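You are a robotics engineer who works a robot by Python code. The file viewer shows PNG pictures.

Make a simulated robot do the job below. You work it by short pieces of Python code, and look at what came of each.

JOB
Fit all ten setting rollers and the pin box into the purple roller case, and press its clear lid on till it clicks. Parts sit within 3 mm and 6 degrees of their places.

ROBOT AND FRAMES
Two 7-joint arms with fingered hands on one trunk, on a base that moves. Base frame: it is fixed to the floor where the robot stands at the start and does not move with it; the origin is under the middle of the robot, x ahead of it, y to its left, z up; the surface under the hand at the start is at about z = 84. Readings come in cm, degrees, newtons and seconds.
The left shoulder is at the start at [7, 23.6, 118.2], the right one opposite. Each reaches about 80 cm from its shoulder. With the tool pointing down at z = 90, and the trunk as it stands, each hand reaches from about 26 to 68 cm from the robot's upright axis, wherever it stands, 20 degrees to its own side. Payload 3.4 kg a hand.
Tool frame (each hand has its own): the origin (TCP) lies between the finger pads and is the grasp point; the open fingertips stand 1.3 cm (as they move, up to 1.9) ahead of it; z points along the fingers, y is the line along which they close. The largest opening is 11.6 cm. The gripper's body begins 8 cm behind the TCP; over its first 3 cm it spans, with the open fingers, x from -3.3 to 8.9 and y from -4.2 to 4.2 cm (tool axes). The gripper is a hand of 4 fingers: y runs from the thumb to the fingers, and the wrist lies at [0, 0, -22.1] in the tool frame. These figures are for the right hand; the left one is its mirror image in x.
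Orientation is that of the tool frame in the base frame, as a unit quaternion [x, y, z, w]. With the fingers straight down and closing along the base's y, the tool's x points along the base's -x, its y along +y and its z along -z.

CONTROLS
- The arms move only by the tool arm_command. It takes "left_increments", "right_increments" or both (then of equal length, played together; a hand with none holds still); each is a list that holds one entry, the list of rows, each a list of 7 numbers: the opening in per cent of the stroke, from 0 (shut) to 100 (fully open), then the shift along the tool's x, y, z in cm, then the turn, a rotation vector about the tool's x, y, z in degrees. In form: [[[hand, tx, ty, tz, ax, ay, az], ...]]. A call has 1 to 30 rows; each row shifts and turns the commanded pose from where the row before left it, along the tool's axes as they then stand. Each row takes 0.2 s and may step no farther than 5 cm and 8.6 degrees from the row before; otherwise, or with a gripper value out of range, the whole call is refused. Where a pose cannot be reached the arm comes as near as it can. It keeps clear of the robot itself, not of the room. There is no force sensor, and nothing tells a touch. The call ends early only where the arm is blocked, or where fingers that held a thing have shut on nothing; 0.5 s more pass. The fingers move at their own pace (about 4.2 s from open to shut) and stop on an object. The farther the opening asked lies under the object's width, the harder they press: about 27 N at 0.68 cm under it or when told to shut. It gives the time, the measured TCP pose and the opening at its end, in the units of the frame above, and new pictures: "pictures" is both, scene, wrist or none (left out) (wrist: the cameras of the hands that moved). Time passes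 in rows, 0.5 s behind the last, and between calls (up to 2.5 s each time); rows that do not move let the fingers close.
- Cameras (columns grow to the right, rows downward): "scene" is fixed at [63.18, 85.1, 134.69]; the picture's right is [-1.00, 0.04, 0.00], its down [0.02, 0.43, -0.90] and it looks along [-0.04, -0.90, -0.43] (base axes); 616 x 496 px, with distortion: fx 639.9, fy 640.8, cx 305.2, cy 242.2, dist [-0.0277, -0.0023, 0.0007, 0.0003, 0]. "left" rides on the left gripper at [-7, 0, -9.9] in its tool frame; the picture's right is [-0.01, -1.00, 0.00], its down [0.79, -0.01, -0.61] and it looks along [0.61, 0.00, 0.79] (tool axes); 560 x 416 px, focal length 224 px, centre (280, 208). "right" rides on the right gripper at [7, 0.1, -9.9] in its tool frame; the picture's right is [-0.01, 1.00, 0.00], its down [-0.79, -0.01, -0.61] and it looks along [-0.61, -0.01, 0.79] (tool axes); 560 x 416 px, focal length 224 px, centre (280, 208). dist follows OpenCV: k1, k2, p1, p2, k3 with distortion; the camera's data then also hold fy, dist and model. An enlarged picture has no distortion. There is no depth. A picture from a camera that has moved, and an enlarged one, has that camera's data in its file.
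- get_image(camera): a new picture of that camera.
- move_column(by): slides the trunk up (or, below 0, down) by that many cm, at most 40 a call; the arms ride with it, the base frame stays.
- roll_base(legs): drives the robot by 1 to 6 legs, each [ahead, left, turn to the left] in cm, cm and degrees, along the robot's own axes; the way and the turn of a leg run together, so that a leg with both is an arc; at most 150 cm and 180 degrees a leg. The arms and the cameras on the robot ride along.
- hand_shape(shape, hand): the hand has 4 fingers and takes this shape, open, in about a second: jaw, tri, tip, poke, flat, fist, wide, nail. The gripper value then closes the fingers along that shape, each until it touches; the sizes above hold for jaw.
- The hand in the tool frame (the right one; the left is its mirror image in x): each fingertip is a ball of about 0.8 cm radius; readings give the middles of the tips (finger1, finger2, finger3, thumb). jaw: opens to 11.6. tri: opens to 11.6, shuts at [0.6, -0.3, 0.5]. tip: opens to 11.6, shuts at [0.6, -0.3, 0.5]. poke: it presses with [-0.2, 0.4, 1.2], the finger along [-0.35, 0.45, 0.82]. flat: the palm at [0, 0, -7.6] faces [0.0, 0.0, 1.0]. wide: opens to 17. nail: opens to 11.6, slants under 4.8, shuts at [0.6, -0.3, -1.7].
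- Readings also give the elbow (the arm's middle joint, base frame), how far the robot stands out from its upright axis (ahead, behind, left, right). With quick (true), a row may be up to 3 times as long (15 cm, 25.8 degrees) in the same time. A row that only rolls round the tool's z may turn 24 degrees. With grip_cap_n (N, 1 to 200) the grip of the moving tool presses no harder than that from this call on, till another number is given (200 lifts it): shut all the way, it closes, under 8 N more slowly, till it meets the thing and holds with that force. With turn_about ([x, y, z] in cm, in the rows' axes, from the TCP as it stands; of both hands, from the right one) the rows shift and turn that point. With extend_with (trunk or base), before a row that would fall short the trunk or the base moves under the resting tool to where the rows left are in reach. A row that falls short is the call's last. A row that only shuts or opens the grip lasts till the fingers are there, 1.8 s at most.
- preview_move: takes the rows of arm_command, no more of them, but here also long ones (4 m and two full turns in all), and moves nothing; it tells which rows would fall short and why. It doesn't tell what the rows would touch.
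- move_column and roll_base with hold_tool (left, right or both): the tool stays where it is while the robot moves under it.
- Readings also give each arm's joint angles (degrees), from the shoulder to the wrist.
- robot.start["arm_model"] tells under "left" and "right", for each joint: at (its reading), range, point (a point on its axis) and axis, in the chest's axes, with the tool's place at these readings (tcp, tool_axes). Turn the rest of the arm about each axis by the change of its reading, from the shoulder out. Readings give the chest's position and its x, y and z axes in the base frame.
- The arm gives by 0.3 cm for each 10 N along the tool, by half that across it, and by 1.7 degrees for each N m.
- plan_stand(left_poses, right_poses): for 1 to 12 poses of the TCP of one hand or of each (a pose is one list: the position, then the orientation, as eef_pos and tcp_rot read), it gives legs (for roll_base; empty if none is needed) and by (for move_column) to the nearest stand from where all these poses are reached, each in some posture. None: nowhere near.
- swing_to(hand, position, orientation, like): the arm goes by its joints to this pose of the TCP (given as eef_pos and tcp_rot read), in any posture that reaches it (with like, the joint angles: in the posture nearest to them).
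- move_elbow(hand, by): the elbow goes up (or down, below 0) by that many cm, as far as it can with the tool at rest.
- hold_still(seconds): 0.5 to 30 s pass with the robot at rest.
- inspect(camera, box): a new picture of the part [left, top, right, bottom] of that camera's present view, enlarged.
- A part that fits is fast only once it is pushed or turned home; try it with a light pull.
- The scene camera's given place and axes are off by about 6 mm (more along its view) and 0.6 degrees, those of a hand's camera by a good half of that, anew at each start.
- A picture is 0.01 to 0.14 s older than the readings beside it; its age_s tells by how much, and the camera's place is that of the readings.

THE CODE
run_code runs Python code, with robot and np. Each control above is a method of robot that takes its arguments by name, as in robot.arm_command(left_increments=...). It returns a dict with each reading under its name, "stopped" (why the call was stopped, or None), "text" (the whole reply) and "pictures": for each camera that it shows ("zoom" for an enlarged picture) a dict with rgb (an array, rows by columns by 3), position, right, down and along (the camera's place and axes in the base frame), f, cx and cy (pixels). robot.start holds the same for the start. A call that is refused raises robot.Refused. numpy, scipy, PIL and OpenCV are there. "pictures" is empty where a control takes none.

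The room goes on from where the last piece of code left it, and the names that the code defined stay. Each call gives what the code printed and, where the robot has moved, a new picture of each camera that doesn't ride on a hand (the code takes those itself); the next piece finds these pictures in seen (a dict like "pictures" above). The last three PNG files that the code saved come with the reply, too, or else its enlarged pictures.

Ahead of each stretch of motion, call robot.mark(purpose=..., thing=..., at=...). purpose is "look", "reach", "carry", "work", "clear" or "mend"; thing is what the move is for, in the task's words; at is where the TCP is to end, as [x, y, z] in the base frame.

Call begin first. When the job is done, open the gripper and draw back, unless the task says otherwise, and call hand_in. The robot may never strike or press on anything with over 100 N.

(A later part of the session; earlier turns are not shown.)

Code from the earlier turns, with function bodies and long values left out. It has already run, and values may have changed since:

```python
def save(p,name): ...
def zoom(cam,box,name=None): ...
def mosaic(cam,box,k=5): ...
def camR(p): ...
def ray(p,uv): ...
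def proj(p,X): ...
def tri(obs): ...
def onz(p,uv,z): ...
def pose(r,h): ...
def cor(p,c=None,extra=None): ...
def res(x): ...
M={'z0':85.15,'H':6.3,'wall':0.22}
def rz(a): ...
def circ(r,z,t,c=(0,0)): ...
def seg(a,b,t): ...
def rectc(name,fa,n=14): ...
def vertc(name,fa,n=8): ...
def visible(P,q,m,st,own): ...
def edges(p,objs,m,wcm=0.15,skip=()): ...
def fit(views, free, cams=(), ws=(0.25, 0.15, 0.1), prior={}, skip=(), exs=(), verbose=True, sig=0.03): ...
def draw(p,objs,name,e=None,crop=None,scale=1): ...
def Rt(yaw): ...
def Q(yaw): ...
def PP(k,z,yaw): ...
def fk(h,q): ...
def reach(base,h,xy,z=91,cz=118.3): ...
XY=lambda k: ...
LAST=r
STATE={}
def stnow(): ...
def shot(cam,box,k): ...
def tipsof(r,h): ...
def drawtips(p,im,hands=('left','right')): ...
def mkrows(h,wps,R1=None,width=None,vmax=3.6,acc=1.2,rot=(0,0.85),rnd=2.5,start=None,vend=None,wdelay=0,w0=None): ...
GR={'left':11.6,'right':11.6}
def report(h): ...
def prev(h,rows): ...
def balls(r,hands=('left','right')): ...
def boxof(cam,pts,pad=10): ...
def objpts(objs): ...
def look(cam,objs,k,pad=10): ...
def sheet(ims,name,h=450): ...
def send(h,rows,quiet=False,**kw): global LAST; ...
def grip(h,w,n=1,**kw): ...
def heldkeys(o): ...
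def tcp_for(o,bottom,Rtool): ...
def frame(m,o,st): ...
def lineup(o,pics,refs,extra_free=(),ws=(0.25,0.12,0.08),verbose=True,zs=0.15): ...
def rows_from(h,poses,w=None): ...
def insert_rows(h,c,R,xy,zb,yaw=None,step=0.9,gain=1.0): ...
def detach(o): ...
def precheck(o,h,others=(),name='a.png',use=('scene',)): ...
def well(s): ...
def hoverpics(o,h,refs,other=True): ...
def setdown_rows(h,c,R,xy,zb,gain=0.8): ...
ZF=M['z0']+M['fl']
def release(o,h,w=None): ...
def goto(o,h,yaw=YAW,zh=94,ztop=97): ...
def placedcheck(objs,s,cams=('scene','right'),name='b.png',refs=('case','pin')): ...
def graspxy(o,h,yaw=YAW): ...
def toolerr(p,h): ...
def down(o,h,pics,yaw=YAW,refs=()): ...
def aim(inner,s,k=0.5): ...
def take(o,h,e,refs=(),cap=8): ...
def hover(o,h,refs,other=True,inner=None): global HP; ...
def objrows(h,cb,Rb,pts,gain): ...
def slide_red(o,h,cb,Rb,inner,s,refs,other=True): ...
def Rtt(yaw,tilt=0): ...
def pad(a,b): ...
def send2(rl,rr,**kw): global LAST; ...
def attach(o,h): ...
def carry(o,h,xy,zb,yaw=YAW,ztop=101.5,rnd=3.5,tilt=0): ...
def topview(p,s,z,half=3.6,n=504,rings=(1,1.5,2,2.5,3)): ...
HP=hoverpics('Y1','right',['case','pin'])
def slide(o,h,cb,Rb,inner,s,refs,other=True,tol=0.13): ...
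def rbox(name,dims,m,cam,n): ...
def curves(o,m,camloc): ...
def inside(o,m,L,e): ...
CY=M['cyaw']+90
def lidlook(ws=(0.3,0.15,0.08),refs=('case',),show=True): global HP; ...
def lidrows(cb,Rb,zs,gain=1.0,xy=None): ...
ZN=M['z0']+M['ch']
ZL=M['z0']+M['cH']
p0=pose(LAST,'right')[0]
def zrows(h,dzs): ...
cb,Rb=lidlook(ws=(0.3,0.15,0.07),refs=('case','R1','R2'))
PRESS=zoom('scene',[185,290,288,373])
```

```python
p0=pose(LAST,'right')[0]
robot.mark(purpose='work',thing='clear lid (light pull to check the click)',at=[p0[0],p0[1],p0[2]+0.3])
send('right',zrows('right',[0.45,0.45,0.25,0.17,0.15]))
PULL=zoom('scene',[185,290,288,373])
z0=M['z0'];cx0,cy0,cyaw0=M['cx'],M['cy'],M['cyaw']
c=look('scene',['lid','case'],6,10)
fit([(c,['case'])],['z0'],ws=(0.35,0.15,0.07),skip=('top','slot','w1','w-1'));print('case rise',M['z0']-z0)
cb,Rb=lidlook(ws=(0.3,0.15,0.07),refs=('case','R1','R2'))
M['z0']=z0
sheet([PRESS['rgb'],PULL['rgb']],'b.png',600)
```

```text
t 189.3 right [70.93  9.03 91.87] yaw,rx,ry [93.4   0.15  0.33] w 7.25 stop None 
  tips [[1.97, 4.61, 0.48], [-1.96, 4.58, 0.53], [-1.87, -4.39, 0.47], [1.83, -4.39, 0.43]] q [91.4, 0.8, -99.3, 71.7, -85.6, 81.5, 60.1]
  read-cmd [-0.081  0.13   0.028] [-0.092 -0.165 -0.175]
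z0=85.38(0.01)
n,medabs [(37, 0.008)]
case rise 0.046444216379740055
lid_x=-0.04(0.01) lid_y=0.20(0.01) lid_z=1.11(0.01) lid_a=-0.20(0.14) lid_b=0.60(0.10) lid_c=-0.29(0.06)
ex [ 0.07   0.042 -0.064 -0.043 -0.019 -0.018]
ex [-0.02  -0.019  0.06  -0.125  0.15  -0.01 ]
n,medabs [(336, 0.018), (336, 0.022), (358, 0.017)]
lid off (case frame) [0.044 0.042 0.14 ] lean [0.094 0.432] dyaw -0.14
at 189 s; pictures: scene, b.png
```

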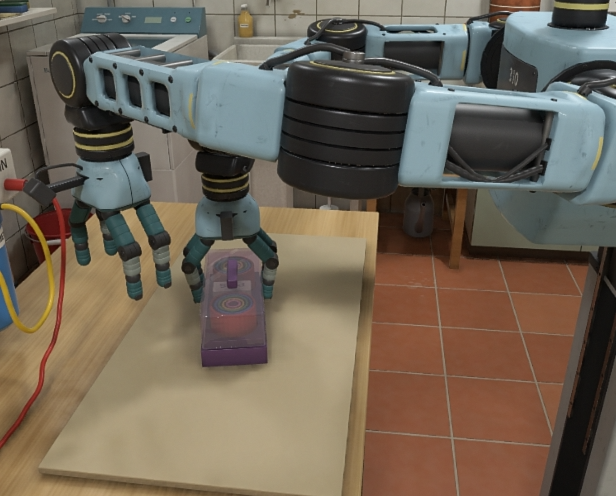

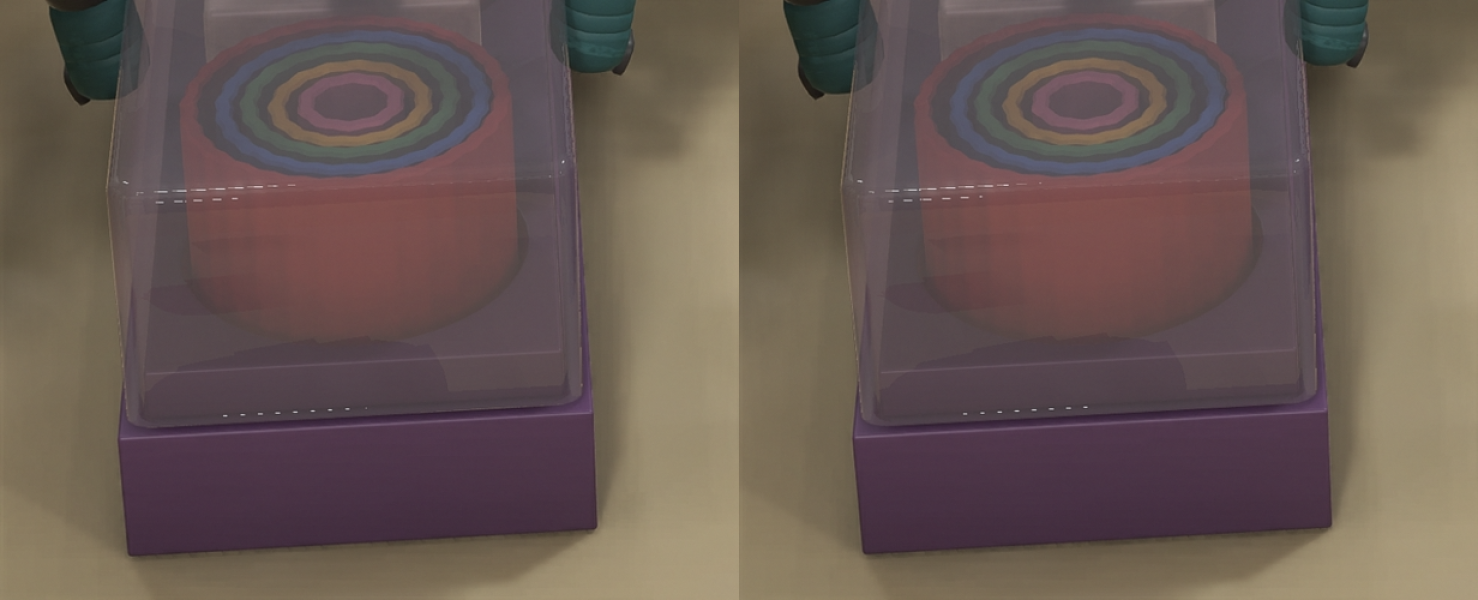

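```python
send('right',zrows('right',[0.12,0.1]))
PULL=zoom('scene',[185,290,288,373])
c=look('scene',['lid','case'],6,10);M['z0']=z0+0.22;M['cx']=cx0+0.1
fit([(c,['case'])],['z0','cx'],ws=(0.25,0.12,0.07),skip=('top','slot','w1','w-1'));print('case rise',M['z0']-z0)
CC=np.array([M['cx'],M['cy']])
cb,Rb=lidlook(ws=(0.3,0.15,0.07),refs=('case',))
rise=M['z0']-z0;M['z0']=z0
sheet([PRESS['rgb'],PULL['rgb']],'b.png',600)
```

```text
t 190.3 right [70.84  8.83 92.1 ] yaw,rx,ry [93.4   0.15  0.33] w 7.25 stop None 
  tips [[1.97, 4.61, 0.48], [-1.96, 4.58, 0.53], [-1.87, -4.39, 0.47], [1.83, -4.39, 0.43]] q [91.6, 1.1, -99.2, 71.9, -85.4, 81.7, 60.1]
  read-cmd [-0.172 -0.069  0.038] [-0.092 -0.165 -0.175]
z0=85.72(0.01) cx=70.79(0.01)
n,medabs [(66, 0.008)]
case rise 0.38608979163871027
lid_x=-0.01(0.02) lid_y=0.07(0.01) lid_z=1.11(0.01) lid_a=-0.41(0.14) lid_b=0.34(0.12) lid_c=-0.28(0.06)
ex [ 0.092  0.021 -0.018  0.023 -0.099 -0.044]
ex [-0.017  0.007  0.043 -0.034  0.123 -0.009]
n,medabs [(210, 0.006), (273, 0.012), (261, 0.014)]
lid off (case frame) [-0.008 -0.096  0.03 ] lean [-0.099  0.164] dyaw -0.13
at 190 s; pictures: scene, b.png
```

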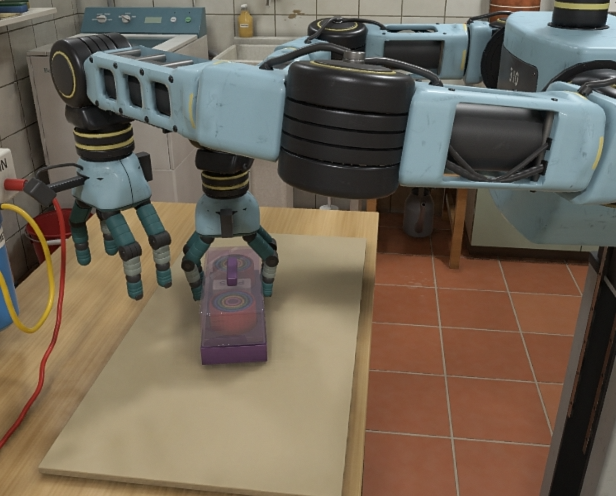

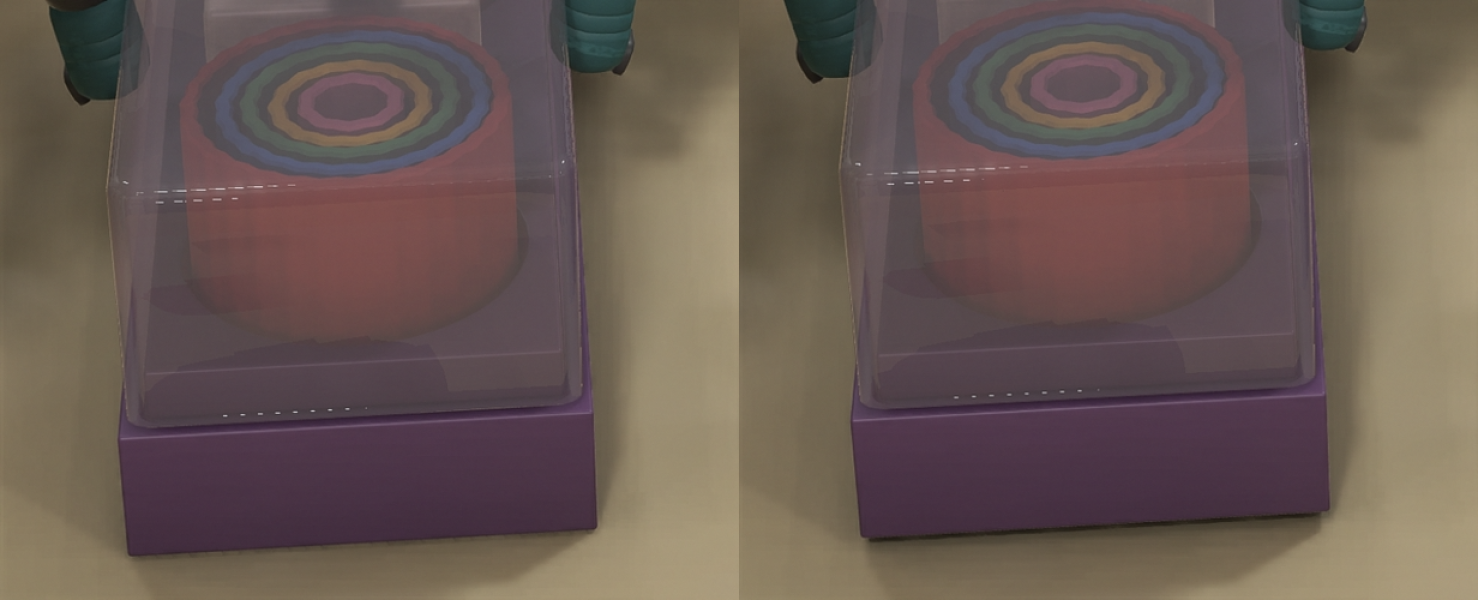

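```python
p0=pose(LAST,'right')[0]
robot.mark(purpose='carry',thing='roller case with lid (set down after the pull)',at=[p0[0],p0[1],91.75])
send('right',zrows('right',[-0.17,-0.17,-0.17]))
robot.mark(purpose='clear',thing='clear lid',at=[66,-4,106])
grip('right',11.6)
assert LAST['right_width']>10
STATE['lid']='in';M.update(lX=M['cx'],lY=M['cy'],lZ=M['cH']+0.07,lA=0.,lB=0.,lYaw=CY)
pr=pose(LAST,'right')[0];pl=pose(LAST,'left')[0]
rr=mkrows('right',[[pr[0],pr[1],100],[66,-4,106]],None,11.6,rnd=3.5,acc=0.9)
rl=mkrows('left',[[76,26,108]],None,11.6,acc=0.5)
rl,rr=pad(rl,rr)
t=robot.preview_move(left_increments=[rl],right_increments=[rr])['text'];assert t.startswith('every row'),t
send2(rl,rr)
FP=[look('right',['lid','case'],6,8),look('scene',['lid','case'],6,10),look('left',['lid','case'],6,8)]
fit([(p,['case','lid']) for p in FP],'cx cy cyaw lX lY lZ lA lB lYaw'.split(),exs=[FP[0],FP[2]],ws=(0.3,0.15,0.08))
sheet([draw(p,['case'],None) for p in FP],'a.png',560)
def boost(i): 
    i=i.astype(float);return np.clip((i-i.mean((0,1)))*2.5+128,0,255).astype('uint8')
sheet([boost(topview(p,s,ZF+M['H'],half=3.6,rings=(0.98,1.48,1.98,2.48,2.99))) for p,s in((FP[0],-1),(FP[1],-1),(FP[1],1),(FP[2],1))],'b.png',400)
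```

```text
t 191.2 right [70.86  8.95 91.79] yaw,rx,ry [93.4   0.15  0.33] w 7.25 stop None 
  tips [[1.97, 4.61, 0.48], [-1.96, 4.58, 0.53], [-1.87, -4.39, 0.47], [1.83, -4.39, 0.43]] q [91.3, 0.9, -99.4, 71.8, -85.7, 81.4, 60.2]
  read-cmd [-0.15   0.05   0.238] [-0.092 -0.165 -0.175]
t 192.4 right [70.79  9.04 91.72] yaw,rx,ry [93.4   0.07  0.25] w 11.58 stop None 
  tips [[1.94, 6.65, 0.52], [-1.96, 6.63, 0.48], [-1.86, -6.6, 0.36], [1.85, -6.58, 0.54]] q [91.2, 0.9, -99.5, 71.7, -85.7, 81.3, 60.2]
  read-cmd [-0.22   0.14   0.168] [-0.171 -0.249 -0.175]
t 195.3 left [ 76.04  25.91 108.08] yaw,rx,ry [44.05 -0.11 -0.04] w 11.57 stop None 
  tips [[-2.03, 6.63, 0.41], [1.89, 6.72, 0.59], [1.97, -6.6, 0.5], [-1.74, -6.6, 0.36]] q [109.5, 47.7, -94.8, 90.0, -77.0, 99.4, 3.8]
t 195.3 right [ 66.02  -4.16 105.89] yaw,rx,ry [93.4   0.31  0.5 ] w 11.58 stop None 
  tips [[1.94, 6.65, 0.52], [-1.96, 6.63, 0.48], [-1.86, -6.6, 0.36], [1.85, -6.58, 0.54]] q [105.9, 30.2, -90.8, 99.5, -74.8, 94.7, 59.6]
cx=70.71(0.01) cy=8.85(0.01) cyaw=3.26(0.05) lX=70.70(0.01) lY=8.84(0.02) lZ=2.59(0.01) lA=0.05(0.11) lB=-0.02(0.10) lYaw=93.21(0.05)
ex [ 0.059  0.019 -0.04  -0.043 -0.179 -0.031]
ex [-0.005 -0.021 -0.012 -0.035  0.021 -0.065]
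n,medabs [(411, 0.013), (373, 0.015), (353, 0.01)]
at 195 s; pictures: scene, a.png, b.png
```

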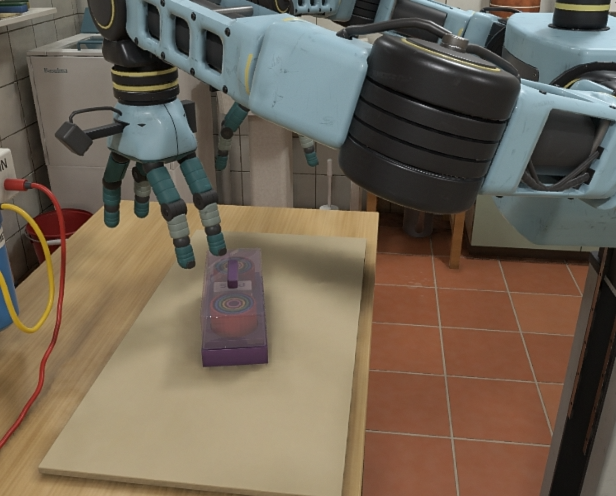

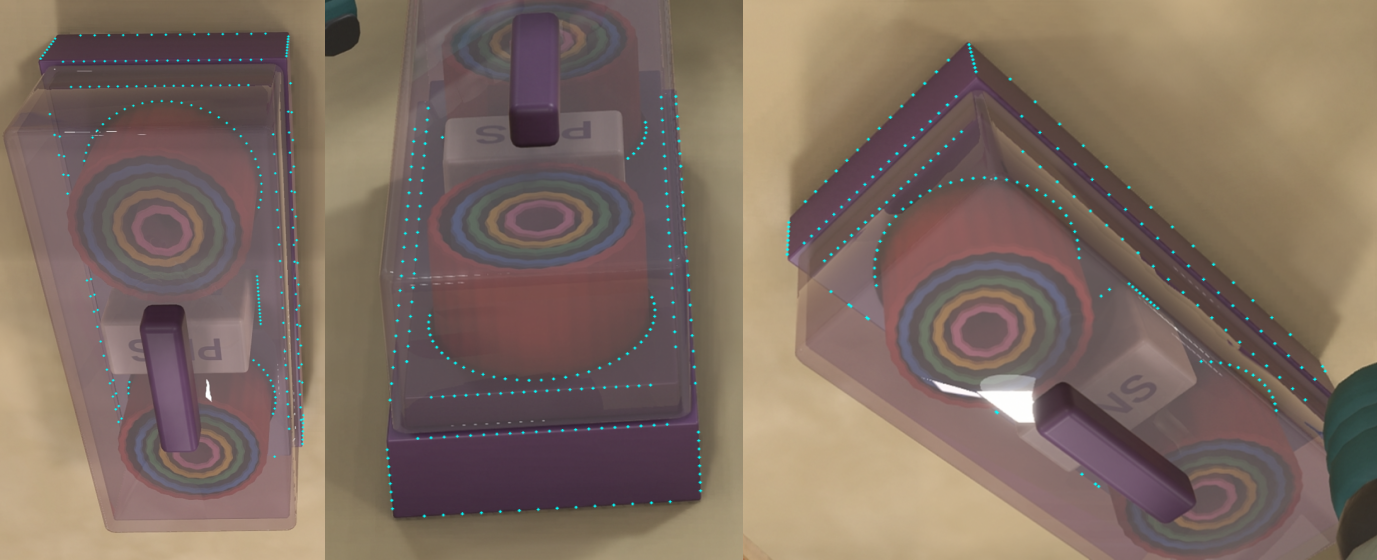

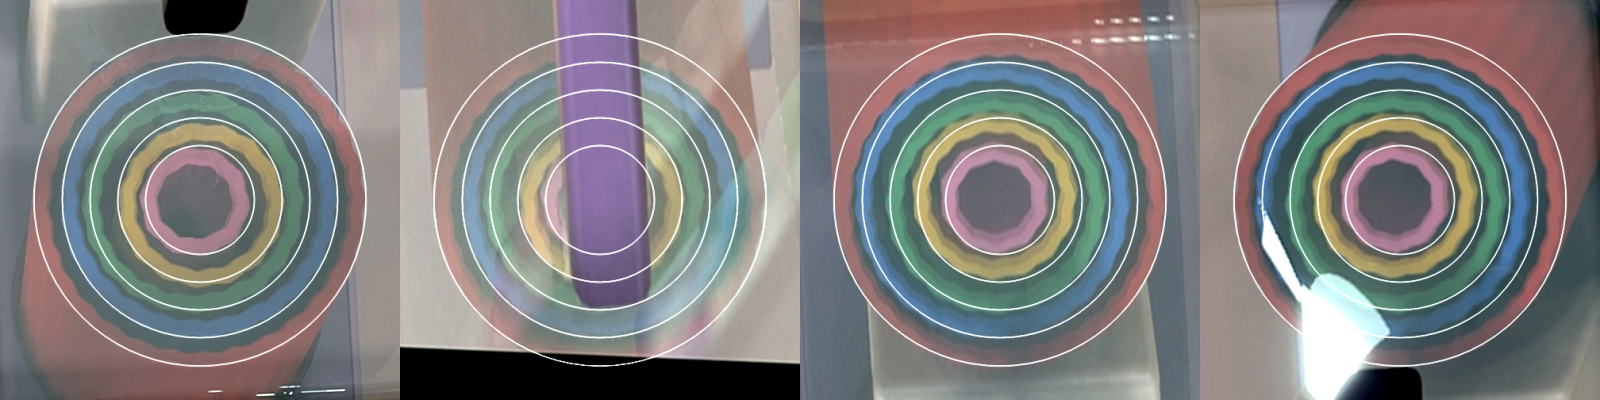

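Request:
hand_in()

```text
Handed in.
```

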